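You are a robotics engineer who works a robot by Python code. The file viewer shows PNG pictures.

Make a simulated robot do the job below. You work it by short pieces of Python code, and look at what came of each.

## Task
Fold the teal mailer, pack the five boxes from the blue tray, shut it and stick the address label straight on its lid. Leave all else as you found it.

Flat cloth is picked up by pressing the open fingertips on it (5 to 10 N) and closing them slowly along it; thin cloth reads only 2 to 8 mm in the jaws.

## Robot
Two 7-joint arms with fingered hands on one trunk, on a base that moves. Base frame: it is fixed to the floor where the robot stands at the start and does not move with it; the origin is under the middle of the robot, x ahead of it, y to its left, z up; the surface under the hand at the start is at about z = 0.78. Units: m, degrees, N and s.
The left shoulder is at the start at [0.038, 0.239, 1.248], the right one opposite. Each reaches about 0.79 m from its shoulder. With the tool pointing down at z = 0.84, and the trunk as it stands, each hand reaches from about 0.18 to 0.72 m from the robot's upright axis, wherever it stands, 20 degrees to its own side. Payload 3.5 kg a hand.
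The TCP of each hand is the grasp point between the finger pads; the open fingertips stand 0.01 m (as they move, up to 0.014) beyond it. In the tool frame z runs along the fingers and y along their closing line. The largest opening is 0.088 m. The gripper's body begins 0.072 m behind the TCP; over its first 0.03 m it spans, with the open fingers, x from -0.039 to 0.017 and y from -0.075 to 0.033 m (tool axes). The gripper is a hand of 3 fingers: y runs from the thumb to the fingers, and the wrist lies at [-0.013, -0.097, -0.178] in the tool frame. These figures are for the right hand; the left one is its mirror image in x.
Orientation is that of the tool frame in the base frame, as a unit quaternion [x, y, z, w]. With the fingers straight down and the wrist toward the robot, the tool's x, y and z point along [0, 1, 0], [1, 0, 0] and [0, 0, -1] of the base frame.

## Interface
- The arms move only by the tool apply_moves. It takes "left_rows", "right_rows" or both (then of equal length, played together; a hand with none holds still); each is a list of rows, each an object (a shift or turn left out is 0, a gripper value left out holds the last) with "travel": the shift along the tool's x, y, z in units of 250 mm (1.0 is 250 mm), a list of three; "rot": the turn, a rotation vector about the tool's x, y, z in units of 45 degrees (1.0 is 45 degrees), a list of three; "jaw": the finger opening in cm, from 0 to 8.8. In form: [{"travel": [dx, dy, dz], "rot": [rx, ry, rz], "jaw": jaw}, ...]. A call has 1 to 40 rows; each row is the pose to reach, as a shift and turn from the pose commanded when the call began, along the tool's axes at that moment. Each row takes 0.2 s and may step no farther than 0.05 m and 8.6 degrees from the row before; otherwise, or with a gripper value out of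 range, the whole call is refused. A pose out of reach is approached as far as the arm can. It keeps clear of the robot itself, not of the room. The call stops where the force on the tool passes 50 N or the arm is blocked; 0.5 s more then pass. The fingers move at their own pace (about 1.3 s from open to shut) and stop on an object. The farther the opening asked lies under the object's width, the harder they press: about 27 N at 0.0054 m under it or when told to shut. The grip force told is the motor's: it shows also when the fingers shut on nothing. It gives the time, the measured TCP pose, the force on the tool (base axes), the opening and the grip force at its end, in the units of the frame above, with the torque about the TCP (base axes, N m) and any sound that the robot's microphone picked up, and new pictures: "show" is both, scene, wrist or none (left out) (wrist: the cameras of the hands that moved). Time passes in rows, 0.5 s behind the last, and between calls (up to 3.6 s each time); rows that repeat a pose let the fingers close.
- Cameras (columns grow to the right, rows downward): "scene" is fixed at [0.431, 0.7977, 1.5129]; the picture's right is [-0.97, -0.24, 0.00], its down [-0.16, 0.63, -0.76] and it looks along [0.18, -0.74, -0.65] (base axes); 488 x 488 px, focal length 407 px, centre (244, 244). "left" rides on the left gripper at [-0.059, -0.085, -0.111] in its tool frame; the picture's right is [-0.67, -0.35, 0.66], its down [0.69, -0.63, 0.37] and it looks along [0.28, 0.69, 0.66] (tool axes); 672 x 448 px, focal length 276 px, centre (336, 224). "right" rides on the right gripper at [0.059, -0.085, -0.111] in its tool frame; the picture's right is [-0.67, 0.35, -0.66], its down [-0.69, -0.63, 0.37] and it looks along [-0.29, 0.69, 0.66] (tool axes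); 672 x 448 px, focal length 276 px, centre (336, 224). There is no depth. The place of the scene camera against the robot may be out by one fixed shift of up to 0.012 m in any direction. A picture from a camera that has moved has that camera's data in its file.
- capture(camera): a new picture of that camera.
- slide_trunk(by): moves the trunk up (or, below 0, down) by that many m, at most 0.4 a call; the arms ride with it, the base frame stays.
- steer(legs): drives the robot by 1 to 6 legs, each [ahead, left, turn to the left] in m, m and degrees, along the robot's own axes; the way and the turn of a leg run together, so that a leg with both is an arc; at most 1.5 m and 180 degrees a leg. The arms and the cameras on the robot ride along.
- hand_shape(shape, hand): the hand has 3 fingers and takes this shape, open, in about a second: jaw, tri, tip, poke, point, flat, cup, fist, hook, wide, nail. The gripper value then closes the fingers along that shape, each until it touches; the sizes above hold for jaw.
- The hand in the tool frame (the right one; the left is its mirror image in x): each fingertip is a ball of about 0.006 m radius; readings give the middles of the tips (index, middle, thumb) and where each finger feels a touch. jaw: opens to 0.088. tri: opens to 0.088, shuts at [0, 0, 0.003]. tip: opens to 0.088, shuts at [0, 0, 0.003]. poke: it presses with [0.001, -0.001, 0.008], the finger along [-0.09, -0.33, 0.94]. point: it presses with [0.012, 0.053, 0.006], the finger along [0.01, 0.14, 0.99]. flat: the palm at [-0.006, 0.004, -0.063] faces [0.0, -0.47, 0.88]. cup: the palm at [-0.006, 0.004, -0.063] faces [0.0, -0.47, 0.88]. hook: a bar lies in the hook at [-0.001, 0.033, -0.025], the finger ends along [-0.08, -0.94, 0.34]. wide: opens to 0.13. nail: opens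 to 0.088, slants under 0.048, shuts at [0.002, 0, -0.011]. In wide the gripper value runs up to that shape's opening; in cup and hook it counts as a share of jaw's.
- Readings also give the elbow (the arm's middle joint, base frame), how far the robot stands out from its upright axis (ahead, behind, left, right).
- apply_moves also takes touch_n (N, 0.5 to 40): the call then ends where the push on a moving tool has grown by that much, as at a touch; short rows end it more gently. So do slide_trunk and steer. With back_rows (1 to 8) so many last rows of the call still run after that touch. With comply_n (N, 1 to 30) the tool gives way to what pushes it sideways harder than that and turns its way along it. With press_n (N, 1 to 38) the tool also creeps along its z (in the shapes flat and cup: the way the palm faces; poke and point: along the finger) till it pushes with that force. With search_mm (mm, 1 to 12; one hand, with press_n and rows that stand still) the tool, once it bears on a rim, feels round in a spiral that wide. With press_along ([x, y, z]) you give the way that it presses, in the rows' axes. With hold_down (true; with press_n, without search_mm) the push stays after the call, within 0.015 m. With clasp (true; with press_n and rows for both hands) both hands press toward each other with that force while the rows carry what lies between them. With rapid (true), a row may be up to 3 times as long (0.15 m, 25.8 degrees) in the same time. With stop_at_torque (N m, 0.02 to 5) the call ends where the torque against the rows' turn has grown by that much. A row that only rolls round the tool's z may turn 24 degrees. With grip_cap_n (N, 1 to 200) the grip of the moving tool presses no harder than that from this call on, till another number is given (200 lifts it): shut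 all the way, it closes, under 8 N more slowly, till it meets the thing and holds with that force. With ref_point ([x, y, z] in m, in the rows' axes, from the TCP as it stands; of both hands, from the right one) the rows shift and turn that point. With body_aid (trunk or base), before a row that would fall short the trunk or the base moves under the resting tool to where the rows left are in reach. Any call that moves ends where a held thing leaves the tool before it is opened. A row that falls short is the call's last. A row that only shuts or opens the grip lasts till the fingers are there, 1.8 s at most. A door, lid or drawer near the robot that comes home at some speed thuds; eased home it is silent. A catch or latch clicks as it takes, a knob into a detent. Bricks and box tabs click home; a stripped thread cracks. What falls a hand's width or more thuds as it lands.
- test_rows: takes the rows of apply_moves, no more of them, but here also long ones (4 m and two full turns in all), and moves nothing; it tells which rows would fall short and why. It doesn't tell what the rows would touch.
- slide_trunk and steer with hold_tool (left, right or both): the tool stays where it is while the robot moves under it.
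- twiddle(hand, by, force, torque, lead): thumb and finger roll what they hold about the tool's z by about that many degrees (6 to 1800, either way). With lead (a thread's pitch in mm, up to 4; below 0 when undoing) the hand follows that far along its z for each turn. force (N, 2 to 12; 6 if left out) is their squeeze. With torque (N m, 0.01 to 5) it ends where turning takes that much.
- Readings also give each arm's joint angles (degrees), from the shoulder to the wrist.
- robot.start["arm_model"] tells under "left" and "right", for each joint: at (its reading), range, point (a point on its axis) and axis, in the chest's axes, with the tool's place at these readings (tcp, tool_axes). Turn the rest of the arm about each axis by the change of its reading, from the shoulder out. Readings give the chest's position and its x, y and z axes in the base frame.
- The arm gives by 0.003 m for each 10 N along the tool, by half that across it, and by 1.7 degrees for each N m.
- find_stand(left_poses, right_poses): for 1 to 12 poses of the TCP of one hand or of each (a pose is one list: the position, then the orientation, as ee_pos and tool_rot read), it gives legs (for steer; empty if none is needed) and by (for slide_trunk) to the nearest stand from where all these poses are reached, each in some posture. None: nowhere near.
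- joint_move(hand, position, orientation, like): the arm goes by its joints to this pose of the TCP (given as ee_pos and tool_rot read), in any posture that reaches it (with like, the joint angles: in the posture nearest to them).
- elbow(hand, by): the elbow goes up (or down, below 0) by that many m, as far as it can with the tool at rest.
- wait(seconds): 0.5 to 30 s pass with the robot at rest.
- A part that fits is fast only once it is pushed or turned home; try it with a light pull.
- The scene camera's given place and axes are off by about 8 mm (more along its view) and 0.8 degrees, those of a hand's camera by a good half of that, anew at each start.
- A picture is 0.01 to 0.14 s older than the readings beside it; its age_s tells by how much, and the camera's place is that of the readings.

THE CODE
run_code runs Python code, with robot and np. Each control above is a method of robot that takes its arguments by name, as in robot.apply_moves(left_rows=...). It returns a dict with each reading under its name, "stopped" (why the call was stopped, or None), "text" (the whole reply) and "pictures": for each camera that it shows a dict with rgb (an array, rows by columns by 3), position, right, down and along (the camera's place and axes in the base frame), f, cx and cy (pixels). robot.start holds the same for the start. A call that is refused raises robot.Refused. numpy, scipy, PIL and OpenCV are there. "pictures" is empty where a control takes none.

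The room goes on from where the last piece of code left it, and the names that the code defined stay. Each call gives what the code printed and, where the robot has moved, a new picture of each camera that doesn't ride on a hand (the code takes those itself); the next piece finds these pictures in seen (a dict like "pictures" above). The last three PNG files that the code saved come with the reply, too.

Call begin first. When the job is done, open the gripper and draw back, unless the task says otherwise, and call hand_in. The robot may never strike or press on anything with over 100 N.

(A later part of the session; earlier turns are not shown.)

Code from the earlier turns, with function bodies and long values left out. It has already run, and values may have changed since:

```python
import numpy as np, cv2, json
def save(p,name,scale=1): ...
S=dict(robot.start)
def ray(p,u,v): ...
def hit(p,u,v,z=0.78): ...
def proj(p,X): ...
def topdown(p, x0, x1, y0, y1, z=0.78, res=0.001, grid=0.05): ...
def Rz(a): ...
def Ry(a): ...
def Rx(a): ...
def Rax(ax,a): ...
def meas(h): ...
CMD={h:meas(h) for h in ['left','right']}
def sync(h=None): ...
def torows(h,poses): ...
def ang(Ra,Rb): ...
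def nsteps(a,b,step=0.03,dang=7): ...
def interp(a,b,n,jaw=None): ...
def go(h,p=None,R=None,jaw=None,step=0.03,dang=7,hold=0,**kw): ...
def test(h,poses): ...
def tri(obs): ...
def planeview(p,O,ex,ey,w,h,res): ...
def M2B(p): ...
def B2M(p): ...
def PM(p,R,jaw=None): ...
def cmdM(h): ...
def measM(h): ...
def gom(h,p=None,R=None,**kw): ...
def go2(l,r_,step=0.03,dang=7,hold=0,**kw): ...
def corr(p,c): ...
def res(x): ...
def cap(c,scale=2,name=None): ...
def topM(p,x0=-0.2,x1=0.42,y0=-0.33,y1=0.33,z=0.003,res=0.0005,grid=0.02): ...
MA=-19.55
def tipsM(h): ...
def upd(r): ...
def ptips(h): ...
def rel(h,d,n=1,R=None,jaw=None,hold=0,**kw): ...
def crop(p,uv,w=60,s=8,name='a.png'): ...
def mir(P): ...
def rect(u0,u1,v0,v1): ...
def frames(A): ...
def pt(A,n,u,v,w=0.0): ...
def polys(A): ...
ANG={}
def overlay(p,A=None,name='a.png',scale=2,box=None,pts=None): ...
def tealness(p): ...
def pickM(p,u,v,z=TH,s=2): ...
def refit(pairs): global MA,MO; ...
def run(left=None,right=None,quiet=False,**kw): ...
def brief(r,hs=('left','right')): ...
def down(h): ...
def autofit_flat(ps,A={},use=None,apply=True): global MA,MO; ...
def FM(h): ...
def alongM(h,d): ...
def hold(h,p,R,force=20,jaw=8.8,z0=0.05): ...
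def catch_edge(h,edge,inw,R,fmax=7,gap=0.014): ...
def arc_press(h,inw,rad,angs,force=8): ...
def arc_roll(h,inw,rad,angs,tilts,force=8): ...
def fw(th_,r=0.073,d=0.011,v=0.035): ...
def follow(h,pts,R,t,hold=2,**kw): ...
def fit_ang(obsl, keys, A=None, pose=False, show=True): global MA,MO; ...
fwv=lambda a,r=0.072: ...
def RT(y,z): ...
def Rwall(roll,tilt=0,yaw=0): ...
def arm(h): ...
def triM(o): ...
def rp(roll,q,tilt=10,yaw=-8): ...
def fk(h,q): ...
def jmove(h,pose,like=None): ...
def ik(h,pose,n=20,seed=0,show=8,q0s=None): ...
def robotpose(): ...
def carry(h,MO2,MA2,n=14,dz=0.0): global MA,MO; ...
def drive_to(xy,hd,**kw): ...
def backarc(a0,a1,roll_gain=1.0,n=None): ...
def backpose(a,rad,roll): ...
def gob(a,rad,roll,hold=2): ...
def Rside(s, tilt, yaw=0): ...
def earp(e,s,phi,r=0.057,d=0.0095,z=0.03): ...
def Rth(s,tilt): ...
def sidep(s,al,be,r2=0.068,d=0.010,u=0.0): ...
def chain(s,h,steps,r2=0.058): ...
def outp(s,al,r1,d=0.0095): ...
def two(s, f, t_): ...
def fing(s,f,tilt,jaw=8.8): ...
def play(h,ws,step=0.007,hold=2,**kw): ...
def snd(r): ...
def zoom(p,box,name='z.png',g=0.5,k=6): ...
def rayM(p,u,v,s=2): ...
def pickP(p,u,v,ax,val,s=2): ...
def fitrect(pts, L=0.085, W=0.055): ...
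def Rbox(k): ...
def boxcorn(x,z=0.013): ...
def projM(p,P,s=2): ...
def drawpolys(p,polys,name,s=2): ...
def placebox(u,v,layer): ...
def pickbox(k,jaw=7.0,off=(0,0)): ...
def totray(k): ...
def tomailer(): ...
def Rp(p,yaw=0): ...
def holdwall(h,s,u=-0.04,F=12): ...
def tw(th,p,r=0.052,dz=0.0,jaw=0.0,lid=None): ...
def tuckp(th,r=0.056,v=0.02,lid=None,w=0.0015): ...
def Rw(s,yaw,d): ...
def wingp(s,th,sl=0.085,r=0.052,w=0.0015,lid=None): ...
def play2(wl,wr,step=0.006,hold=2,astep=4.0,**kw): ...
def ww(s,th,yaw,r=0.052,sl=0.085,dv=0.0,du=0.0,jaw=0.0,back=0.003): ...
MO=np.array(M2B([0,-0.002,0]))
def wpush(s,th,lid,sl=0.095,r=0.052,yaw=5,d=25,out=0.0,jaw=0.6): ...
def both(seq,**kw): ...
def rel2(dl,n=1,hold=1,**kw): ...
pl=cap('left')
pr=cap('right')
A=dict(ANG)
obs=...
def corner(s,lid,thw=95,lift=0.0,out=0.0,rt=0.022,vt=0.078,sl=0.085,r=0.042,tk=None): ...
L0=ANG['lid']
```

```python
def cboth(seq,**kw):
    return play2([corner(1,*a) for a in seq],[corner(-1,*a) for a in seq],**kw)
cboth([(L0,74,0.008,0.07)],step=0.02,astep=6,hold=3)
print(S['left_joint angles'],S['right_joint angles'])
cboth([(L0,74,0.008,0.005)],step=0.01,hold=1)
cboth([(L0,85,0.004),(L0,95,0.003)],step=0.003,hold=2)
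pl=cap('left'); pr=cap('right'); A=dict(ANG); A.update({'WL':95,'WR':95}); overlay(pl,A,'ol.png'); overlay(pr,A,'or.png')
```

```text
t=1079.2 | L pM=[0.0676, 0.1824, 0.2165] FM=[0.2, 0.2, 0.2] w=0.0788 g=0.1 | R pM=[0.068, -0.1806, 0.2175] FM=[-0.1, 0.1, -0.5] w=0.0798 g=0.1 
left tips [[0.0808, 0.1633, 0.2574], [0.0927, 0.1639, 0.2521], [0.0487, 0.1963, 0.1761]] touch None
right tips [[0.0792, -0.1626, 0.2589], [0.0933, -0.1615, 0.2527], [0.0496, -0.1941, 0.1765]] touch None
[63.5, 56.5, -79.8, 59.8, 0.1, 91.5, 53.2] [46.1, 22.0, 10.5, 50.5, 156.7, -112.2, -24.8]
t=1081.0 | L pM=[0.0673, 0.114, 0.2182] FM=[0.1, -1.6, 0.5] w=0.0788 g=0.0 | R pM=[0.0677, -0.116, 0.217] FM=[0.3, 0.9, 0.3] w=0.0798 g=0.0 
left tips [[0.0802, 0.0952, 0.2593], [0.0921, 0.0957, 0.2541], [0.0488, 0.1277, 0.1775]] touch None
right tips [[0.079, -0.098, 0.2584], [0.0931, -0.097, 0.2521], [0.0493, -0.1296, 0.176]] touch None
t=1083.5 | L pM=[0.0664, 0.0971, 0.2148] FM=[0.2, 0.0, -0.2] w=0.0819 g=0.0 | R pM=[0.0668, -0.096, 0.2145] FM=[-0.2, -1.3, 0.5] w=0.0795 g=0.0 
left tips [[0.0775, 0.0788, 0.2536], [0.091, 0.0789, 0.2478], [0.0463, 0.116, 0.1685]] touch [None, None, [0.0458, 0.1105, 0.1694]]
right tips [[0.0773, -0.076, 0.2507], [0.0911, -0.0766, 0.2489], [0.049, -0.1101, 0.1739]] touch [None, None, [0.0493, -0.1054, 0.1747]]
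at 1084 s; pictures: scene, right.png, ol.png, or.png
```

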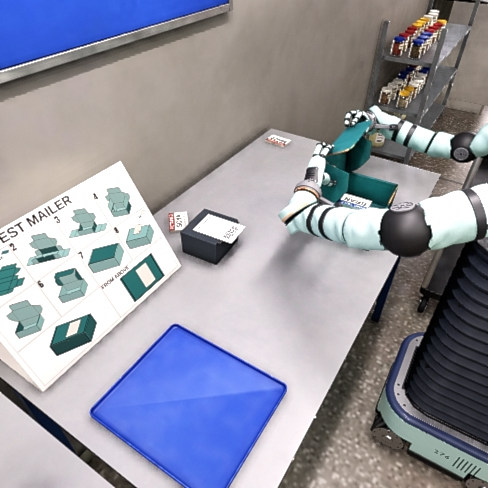

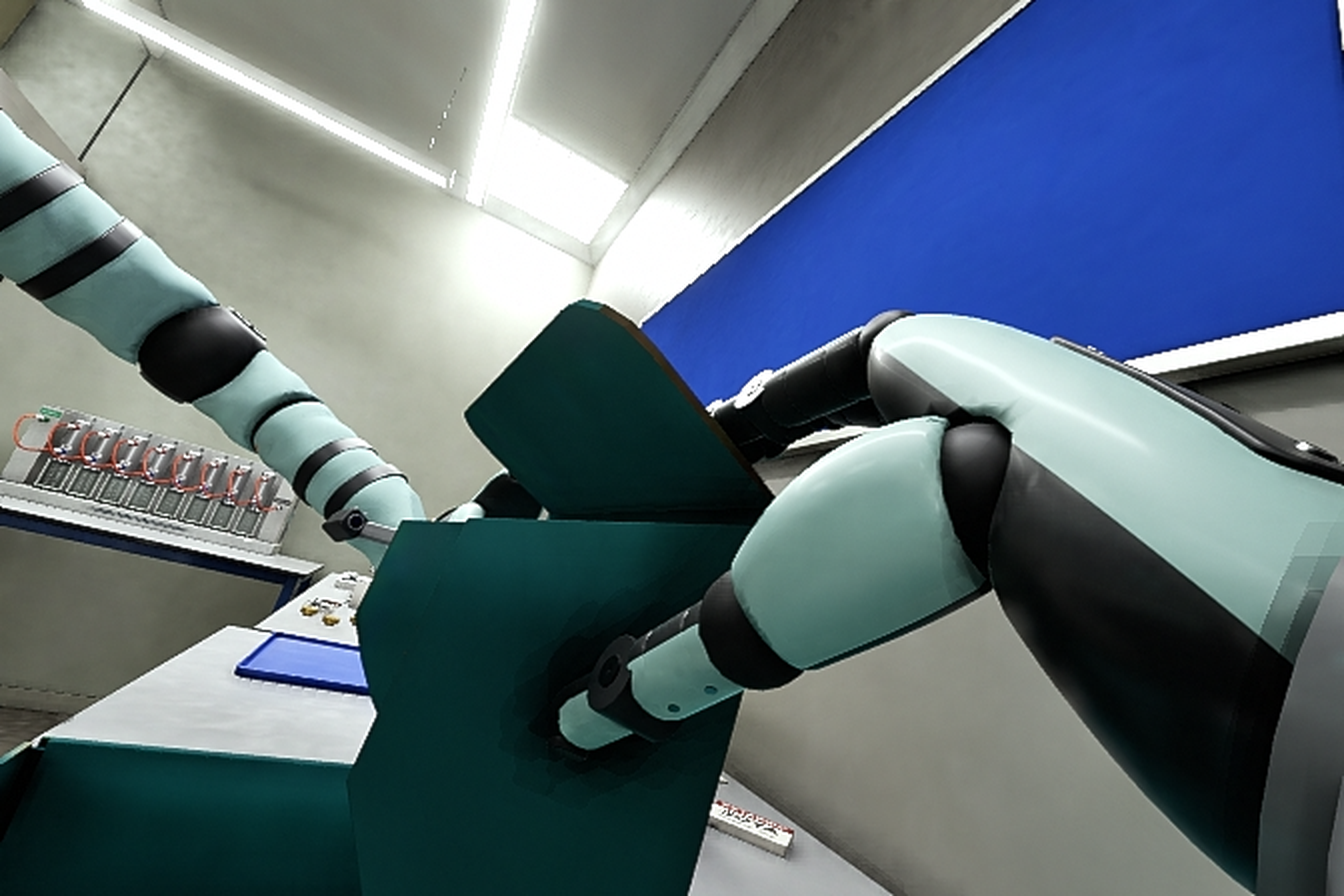

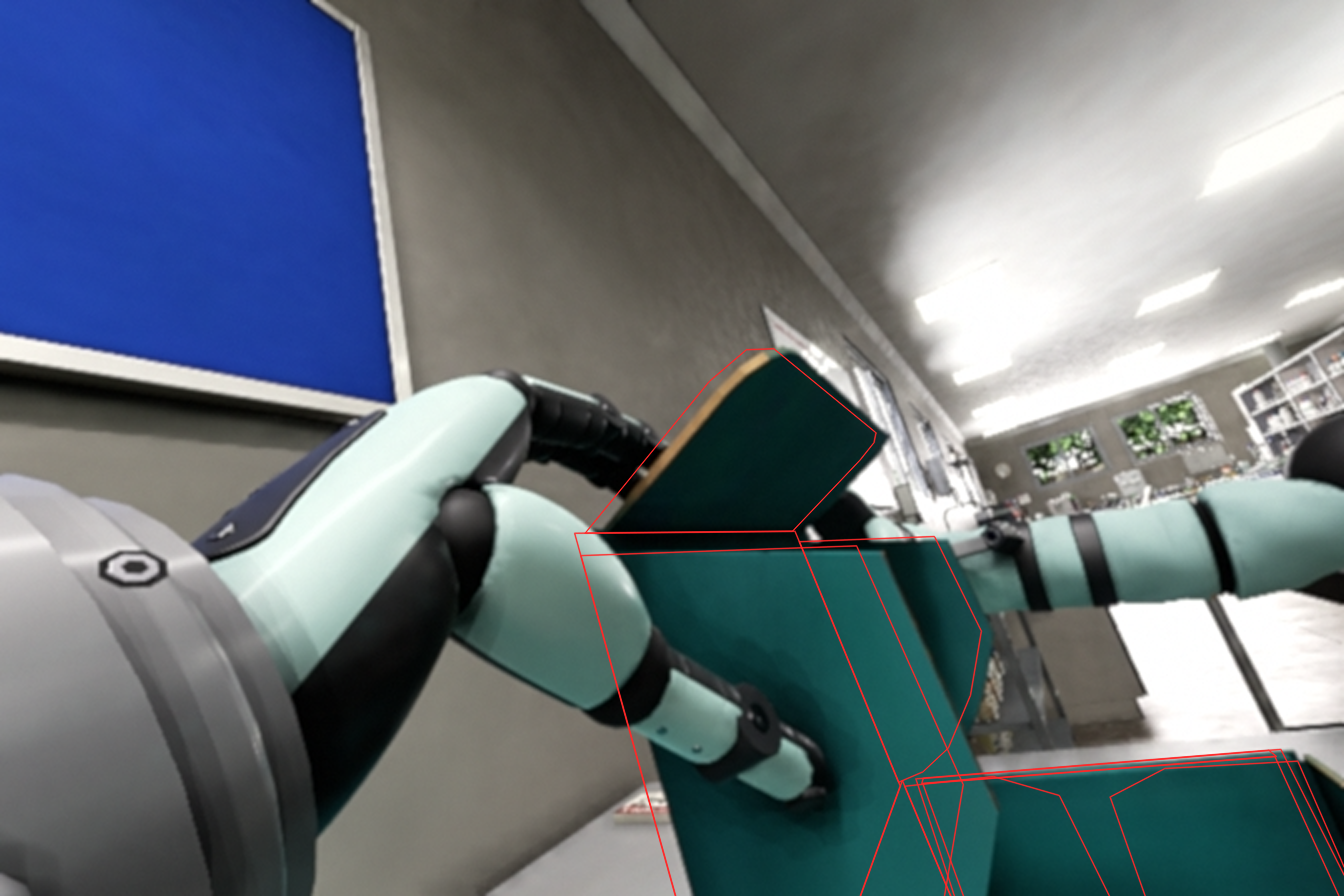

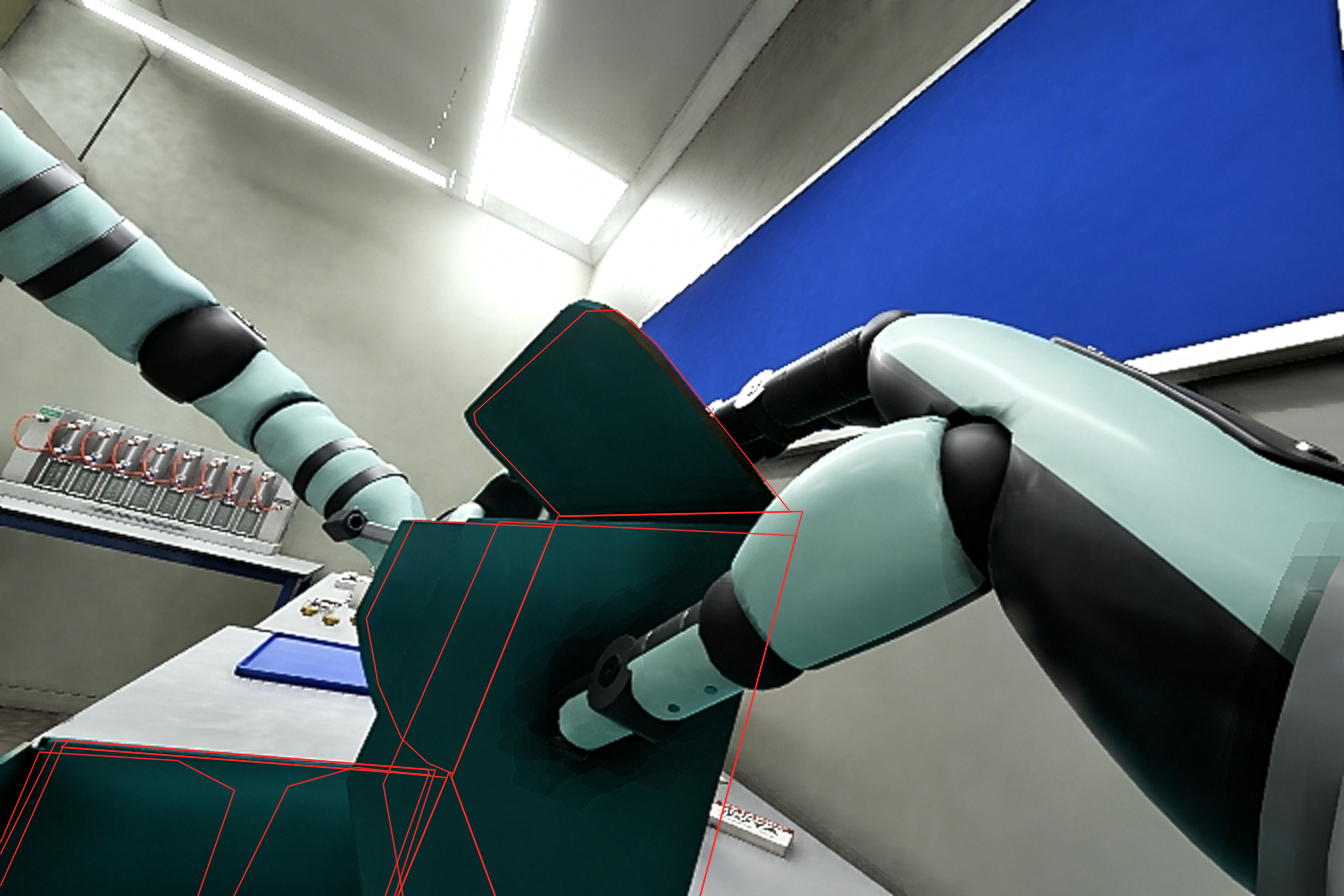

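```python
def cfix(w,jaw=7.5): return (w[0],w[1],jaw)
def cboth(seq,jaw=7.45,**kw):
    return play2([cfix(corner(1,*a),jaw) for a in seq],[cfix(corner(-1,*a),jaw) for a in seq],**kw)
cboth([(L0,95,0.001)],jaw=7.3,step=0.003,hold=5)
pl=cap('left'); pr=cap('right'); A=dict(ANG); A.update({'WL':95,'WR':95}); overlay(pl,A,'ol.png'); overlay(pr,A,'or.png')
```

```text
t=1085.8 | L pM=[0.0661, 0.0974, 0.2153] FM=[-0.1, 0.9, 0.1] w=0.0741 g=0.1 | R pM=[0.0663, -0.0962, 0.2156] FM=[-0.1, -0.3, 5.8] w=0.0425 g=1.3 
left tips [[0.0764, 0.0796, 0.2526], [0.0899, 0.0795, 0.2474], [0.0504, 0.1103, 0.1756]] touch [None, None, [0.0505, 0.1049, 0.1763]]
right tips [[0.0717, -0.0834, 0.2413], [0.0859, -0.0818, 0.2387], [0.0564, -0.1029, 0.1948]] touch [[0.0707, -0.082, 0.2377], [0.0854, -0.0815, 0.2345], [0.059, -0.0964, 0.1901]]
at 1086 s; pictures: scene, right.png, ol.png, or.png
```

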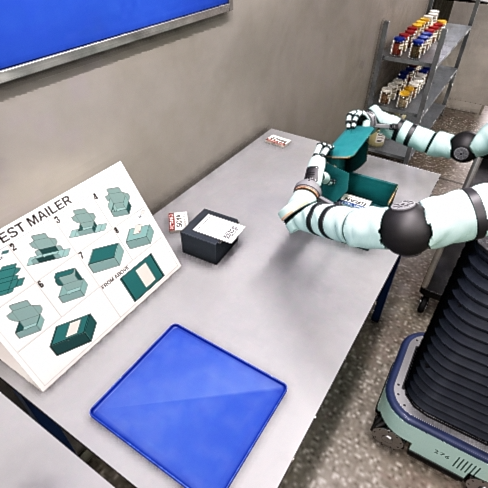

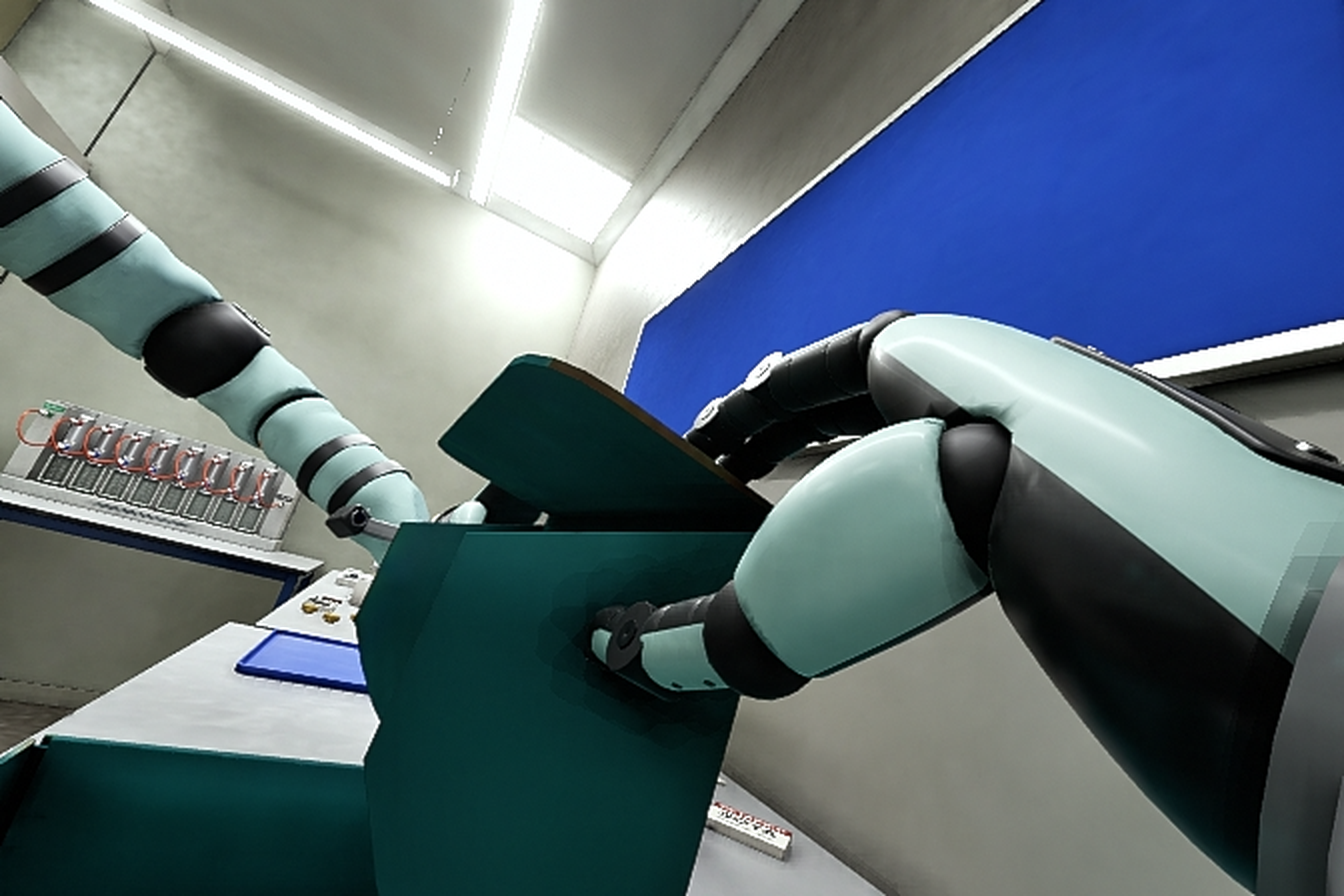

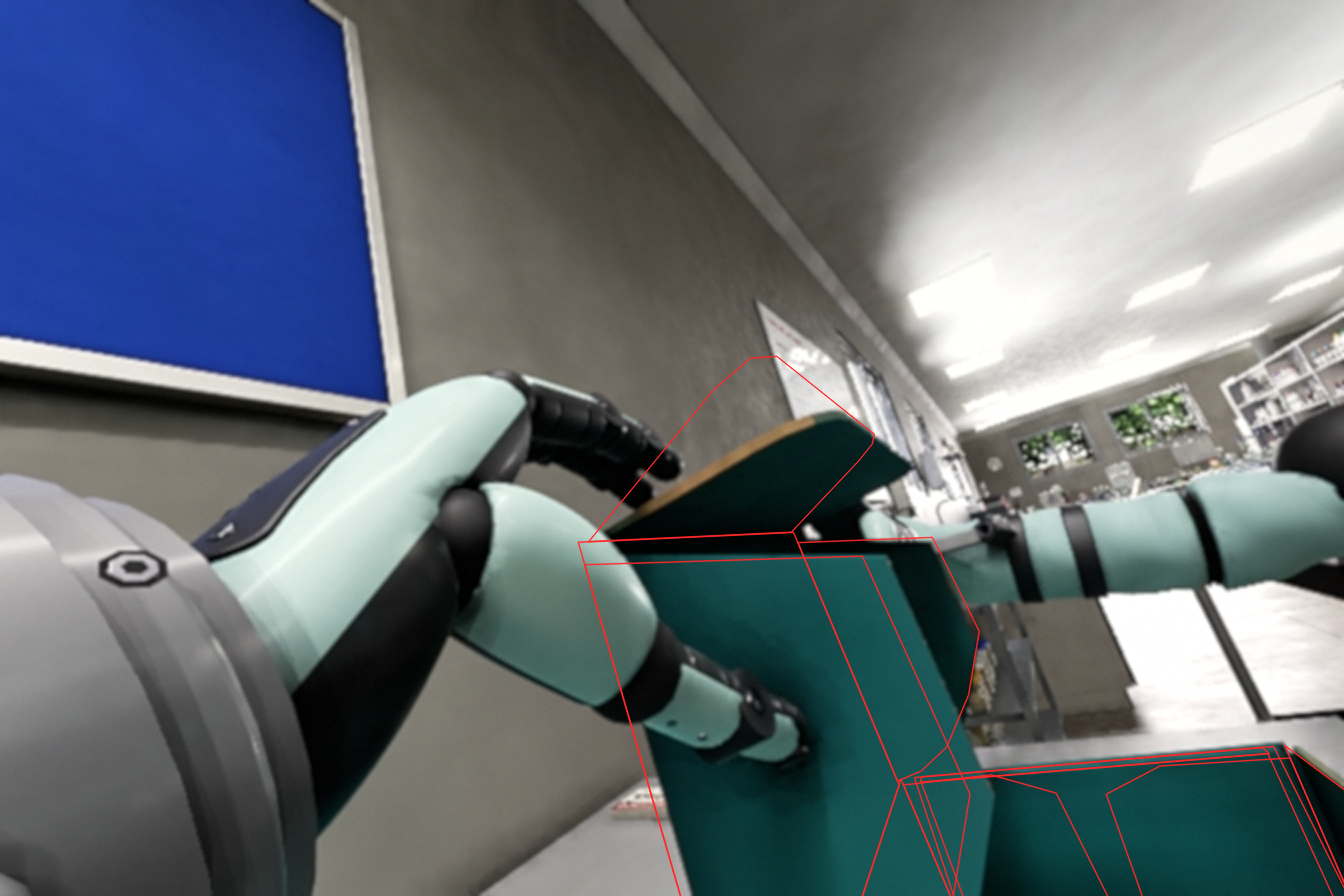

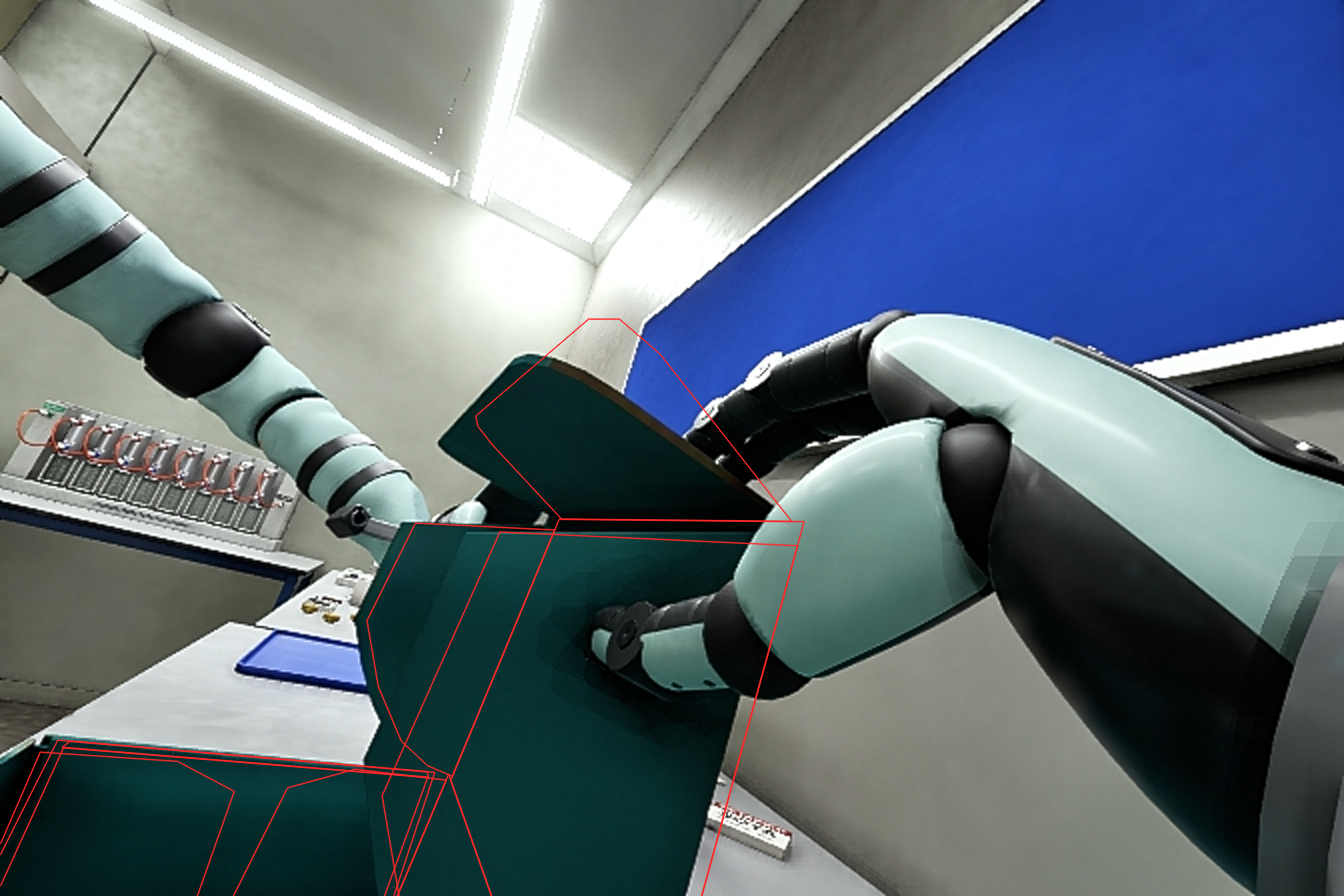

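```python
wl=corner(1,L0,95,0.001); wr=corner(-1,L0,95,0.001)
play2([cfix(wl,7.3)],[cfix(wr,7.5)],hold=6)
pl=cap('left'); pr=cap('right'); A=dict(ANG); A.update({'WL':95,'WR':95}); overlay(pl,A,'ol.png'); overlay(pr,A,'or.png')
```

```text
t=1090.0 | L pM=[0.0665, 0.0975, 0.2152] FM=[-0.1, 1.3, 0.1] w=0.0726 g=0.1 | R pM=[0.0673, -0.0976, 0.2188] FM=[-0.1, -0.8, 0.5] w=0.0758 g=0.2 
left tips [[0.0767, 0.0797, 0.2525], [0.0903, 0.0797, 0.2473], [0.0505, 0.11, 0.177]] touch [None, None, [0.0514, 0.1046, 0.1768]]
right tips [[0.078, -0.079, 0.2569], [0.0913, -0.0791, 0.252], [0.0506, -0.1106, 0.1804]] touch [None, None, [0.0517, -0.105, 0.1795]]
at 1090 s; pictures: scene, right.png, ol.png, or.png
```

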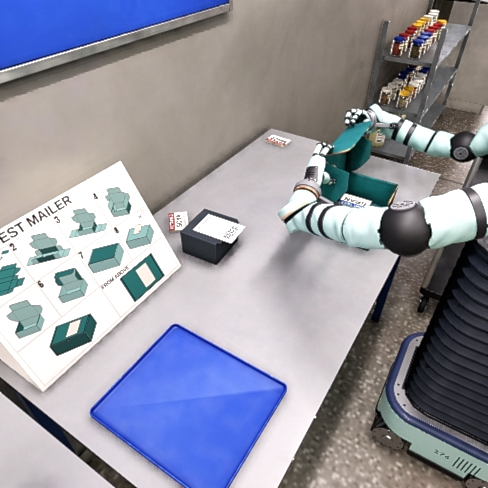

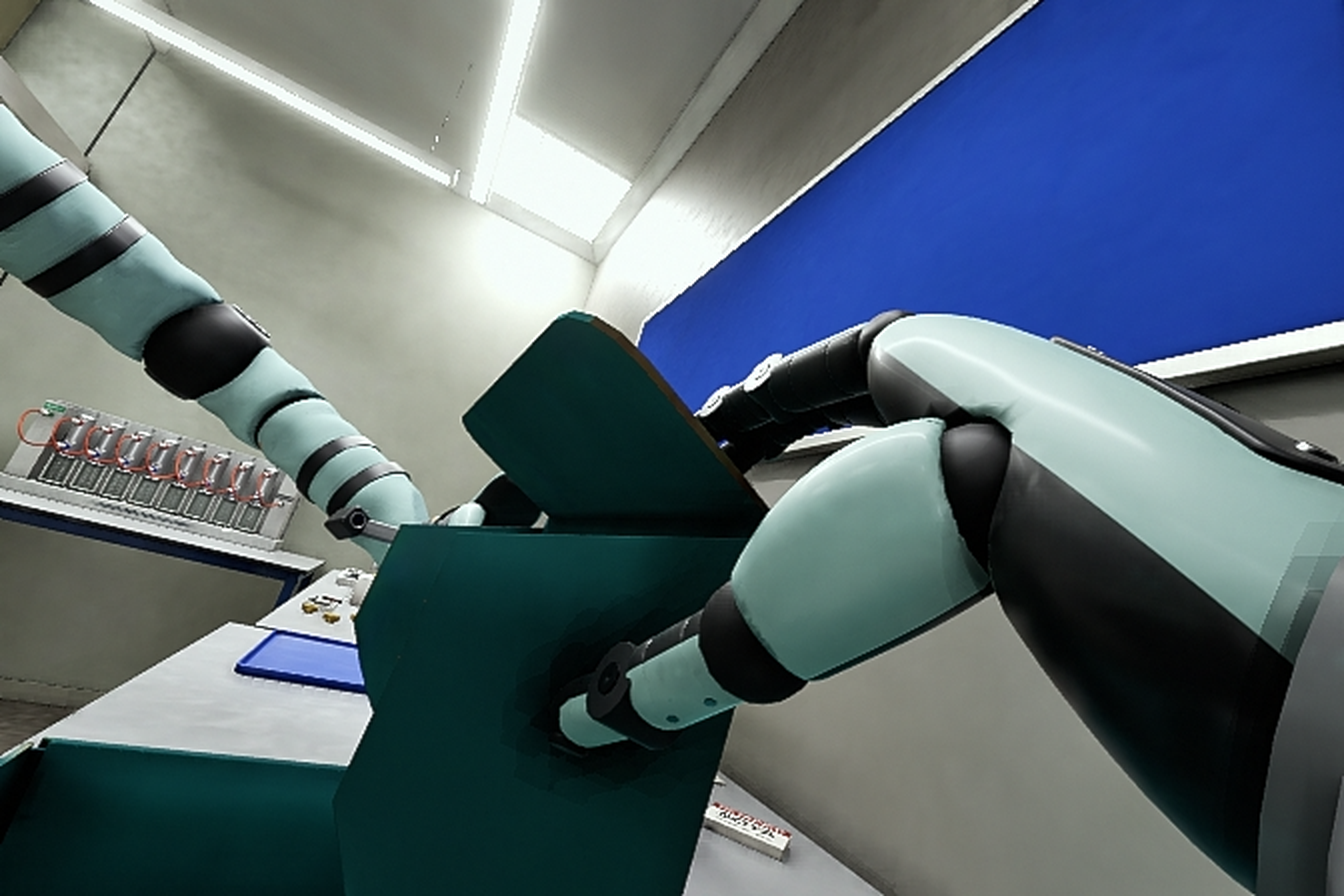

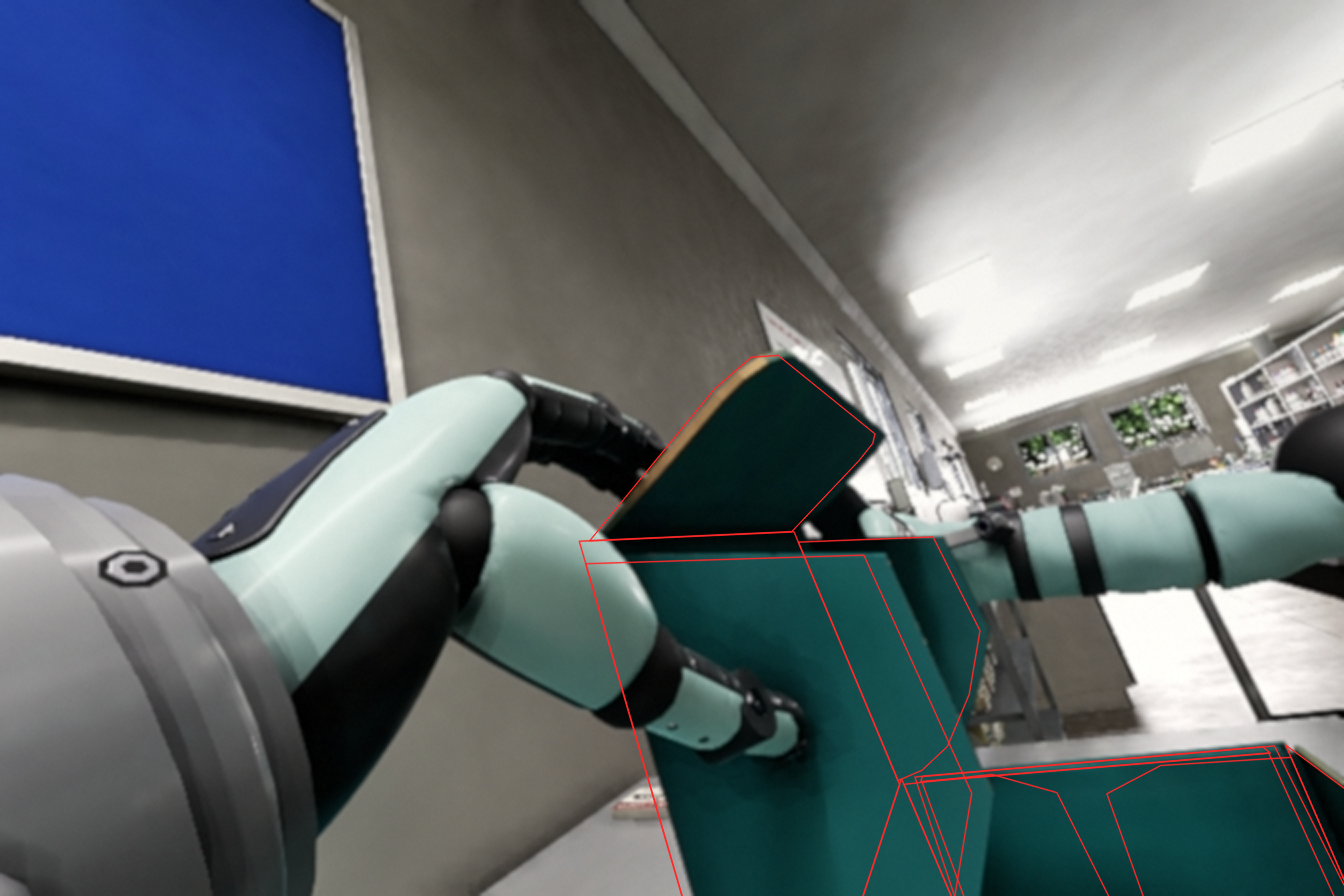

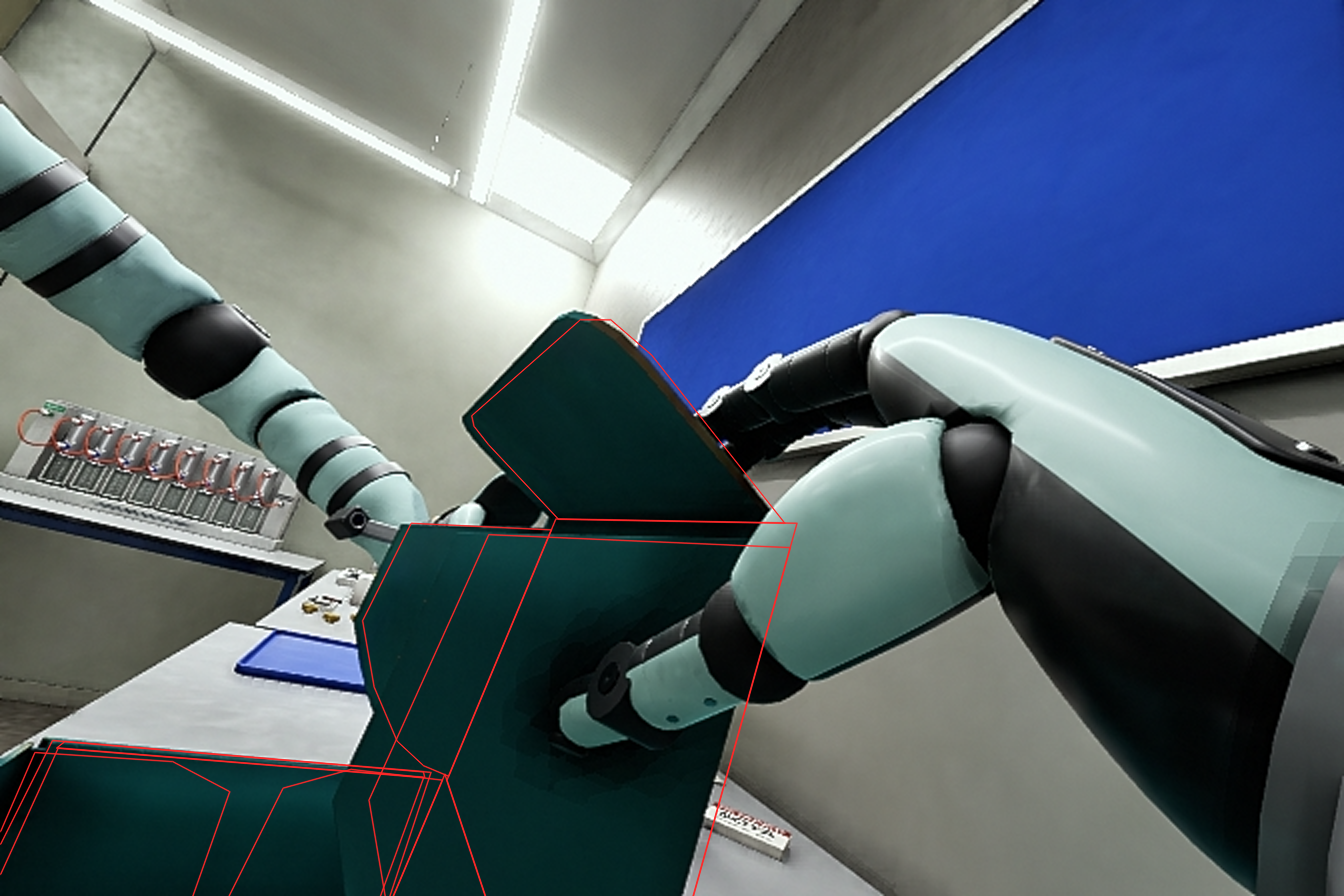

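```python
def cboth(seq,**kw):
    return play2([cfix(corner(1,*a),7.3) for a in seq],[cfix(corner(-1,*a),7.5) for a in seq],**kw)
cboth([(L0,98.5,0.0),(8,98.5,0.0),(16,98.5,0.0)],step=0.004)
cboth([(23,98.5,0.0),(30,98.5,0.0)],step=0.004)
pl=cap('left'); pr=cap('right'); ps=cap('scene'); A=dict(ANG); A.update({'WL':97,'WR':97,'lid':26,'tuck':75}); overlay(pl,A,'ol.png'); overlay(pr,A,'or.png'); overlay(ps,A,'os.png')
```

```text
t=1093.0 | L pM=[0.0319, 0.094, 0.2045] FM=[0.5, 1.1, 1.8] w=0.0733 g=0.0 | R pM=[0.0328, -0.093, 0.2041] FM=[-0.5, -0.7, 1.3] w=0.0742 g=0.0 
left tips [[0.0316, 0.0763, 0.2436], [0.0461, 0.0759, 0.2417], [0.0267, 0.1075, 0.1645]] touch [[0.031, 0.0759, 0.2382], [0.0455, 0.0762, 0.236], [0.0283, 0.1017, 0.1644]]
right tips [[0.0326, -0.0741, 0.2446], [0.0467, -0.0743, 0.2425], [0.0278, -0.107, 0.1627]] touch [[0.0309, -0.0738, 0.2389], None, [0.0287, -0.1001, 0.163]]
t=1095.5 | L pM=[0.0063, 0.094, 0.1869] FM=[-0.3, 1.5, 1.5] w=0.0735 g=0.0 | R pM=[0.0047, -0.0939, 0.1889] FM=[-0.6, -0.4, 2.9] w=0.0734 g=0.7 
left tips [[-0.0036, 0.075, 0.2249], [0.0099, 0.0748, 0.2282], [0.011, 0.1073, 0.1468]] touch [[-0.0025, 0.0747, 0.2187], [0.0121, 0.0759, 0.2225], [0.0119, 0.1021, 0.1465]]
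right tips [[-0.005, -0.0755, 0.2248], [0.0084, -0.0763, 0.2269], [0.0094, -0.1052, 0.1492]] touch [[-0.0027, -0.0748, 0.2211], [0.0101, -0.0757, 0.2232], [0.0103, -0.1007, 0.1498]]
at 1095 s; pictures: scene, ol.png, or.png, os.png
```

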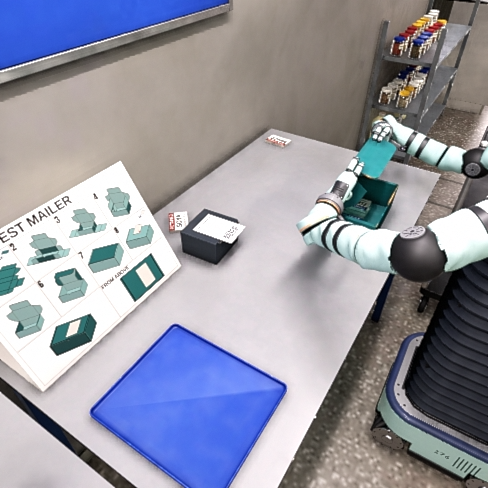

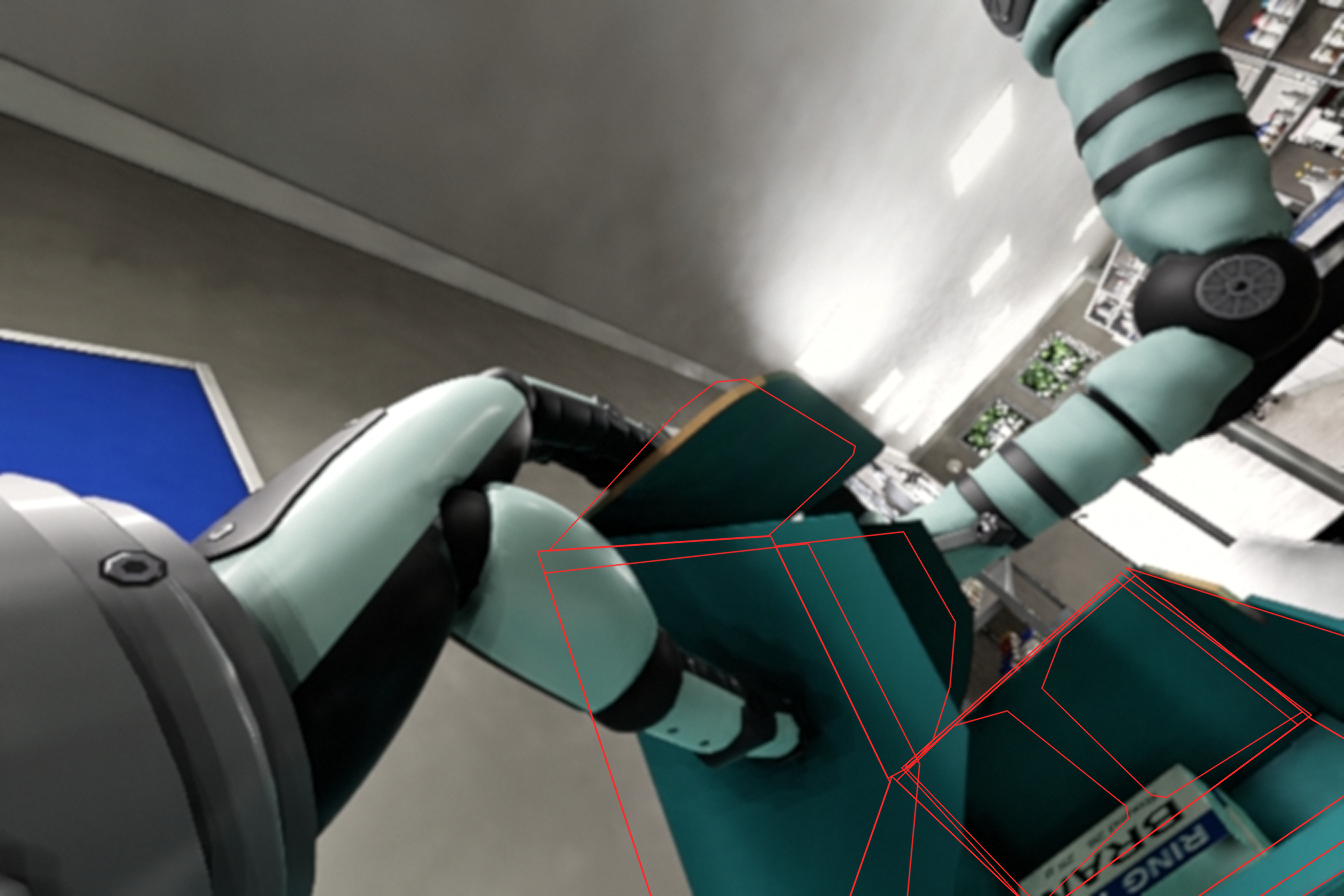

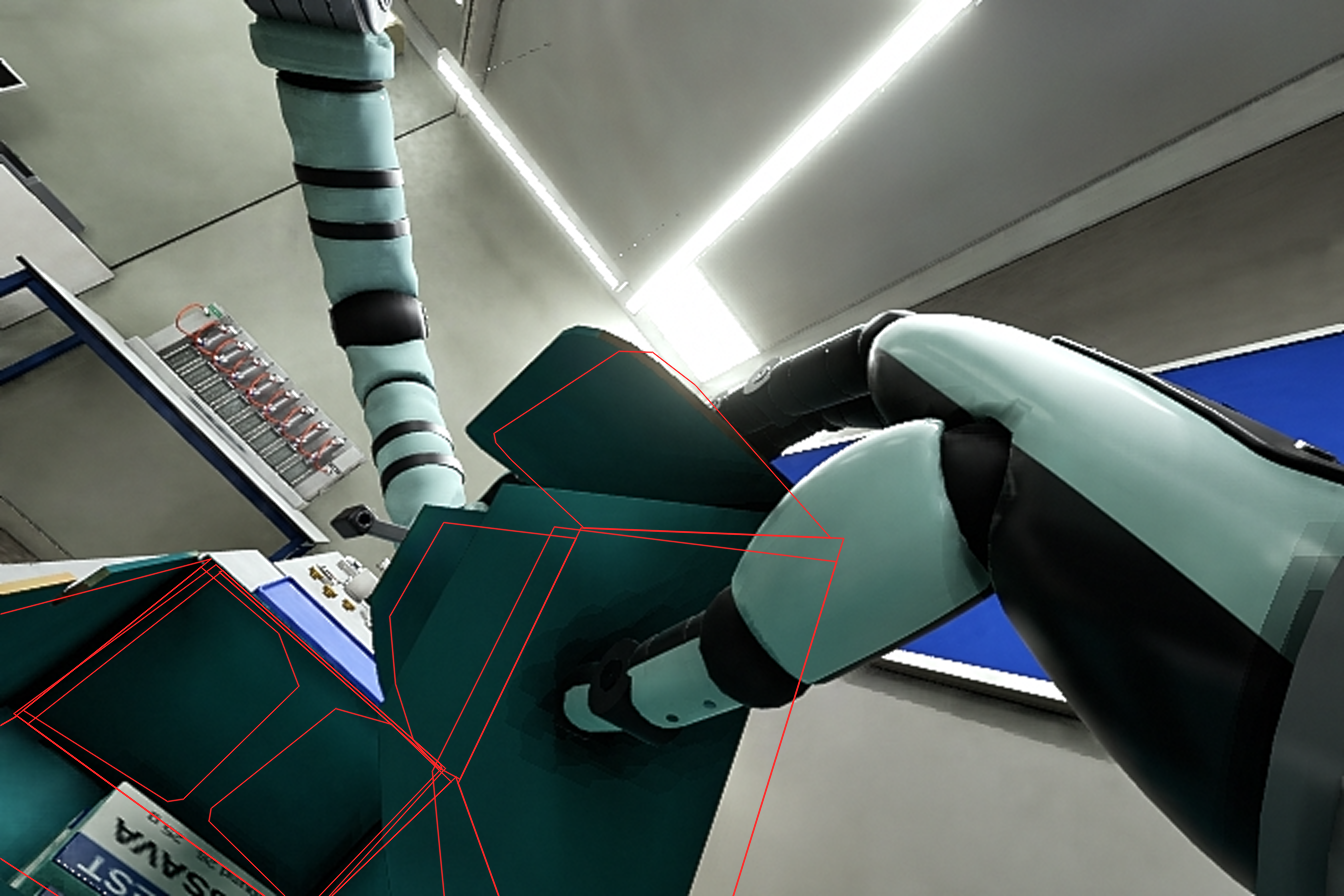

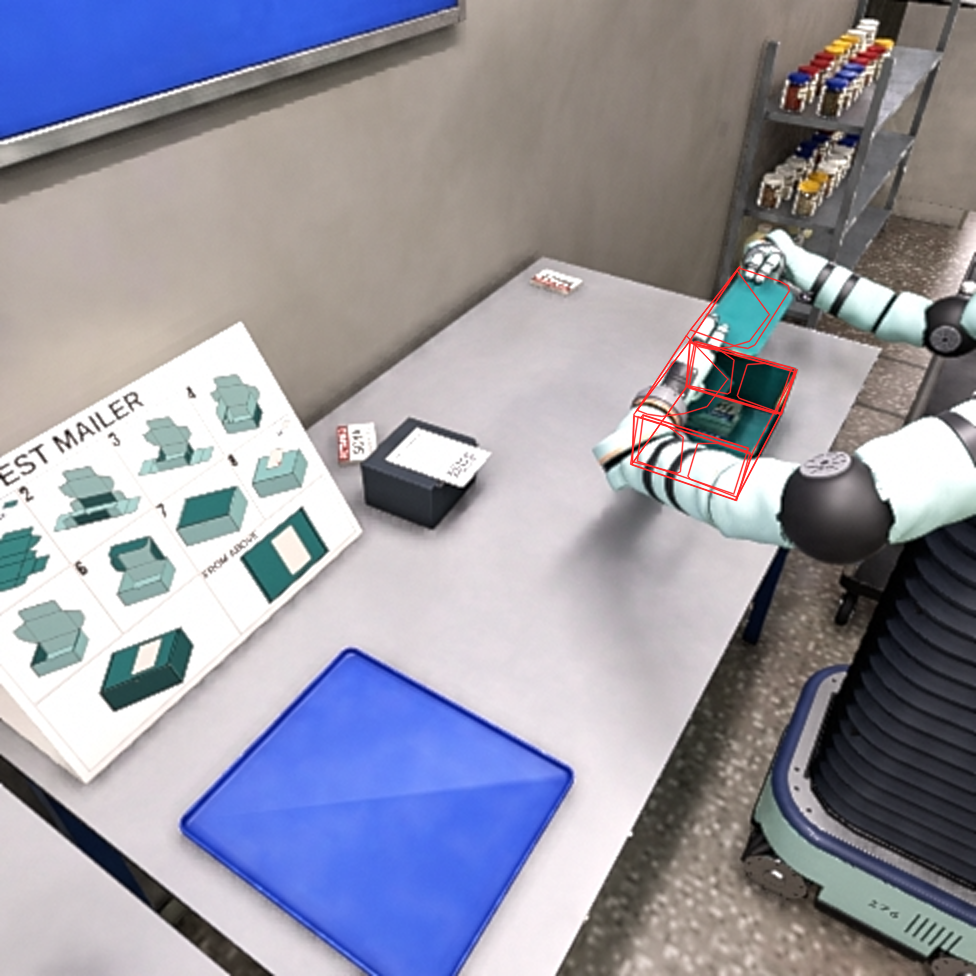

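```python
cboth([(36,98.5,0.0),(42,98.5,0.0)],step=0.004)
if FM('left')[2]+FM('right')[2]<9:
    cboth([(47,98.5,0.0),(52,98.5,0.0)],step=0.004)
pl=cap('left'); pr=cap('right'); ps=cap('scene')
```

```text
t=1097.9 | L pM=[-0.0151, 0.0947, 0.1697] FM=[-1.6, 1.4, 3.4] w=0.0460 g=0.8 | R pM=[-0.0146, -0.0942, 0.1689] FM=[-0.3, -0.6, -0.0] w=0.0768 g=0.0 
left tips [[-0.0279, 0.0814, 0.1915], [-0.0159, 0.0803, 0.1985], [-0.006, 0.1034, 0.1428]] touch [[-0.0258, 0.0814, 0.1879], [-0.0138, 0.0799, 0.196], [-0.0025, 0.0978, 0.1424]]
right tips [[-0.0315, -0.0747, 0.2048], [-0.0178, -0.0767, 0.2082], [-0.0003, -0.1075, 0.1278]] touch [None, None, [-0.0006, -0.1027, 0.1288]]
t=1100.0 | L pM=[-0.028, 0.0948, 0.1516] FM=[-0.8, 1.7, 2.4] w=0.0462 g=0.7 | R pM=[-0.0263, -0.093, 0.1503] FM=[-0.0, -1.2, 0.5] w=0.0781 g=0.1 
left tips [[-0.0448, 0.082, 0.1717], [-0.0337, 0.0804, 0.1799], [-0.0144, 0.1034, 0.1267]] touch [[-0.0417, 0.0817, 0.1679], [-0.0307, 0.08, 0.1774], [-0.0115, 0.0977, 0.1277]]
right tips [[-0.0492, -0.0735, 0.1826], [-0.0363, -0.0754, 0.1884], [-0.005, -0.1064, 0.1124]] touch [None, None, [-0.0045, -0.1007, 0.1133]]
at 1100 s; pictures: scene, left.png, right.png, scene.png
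```

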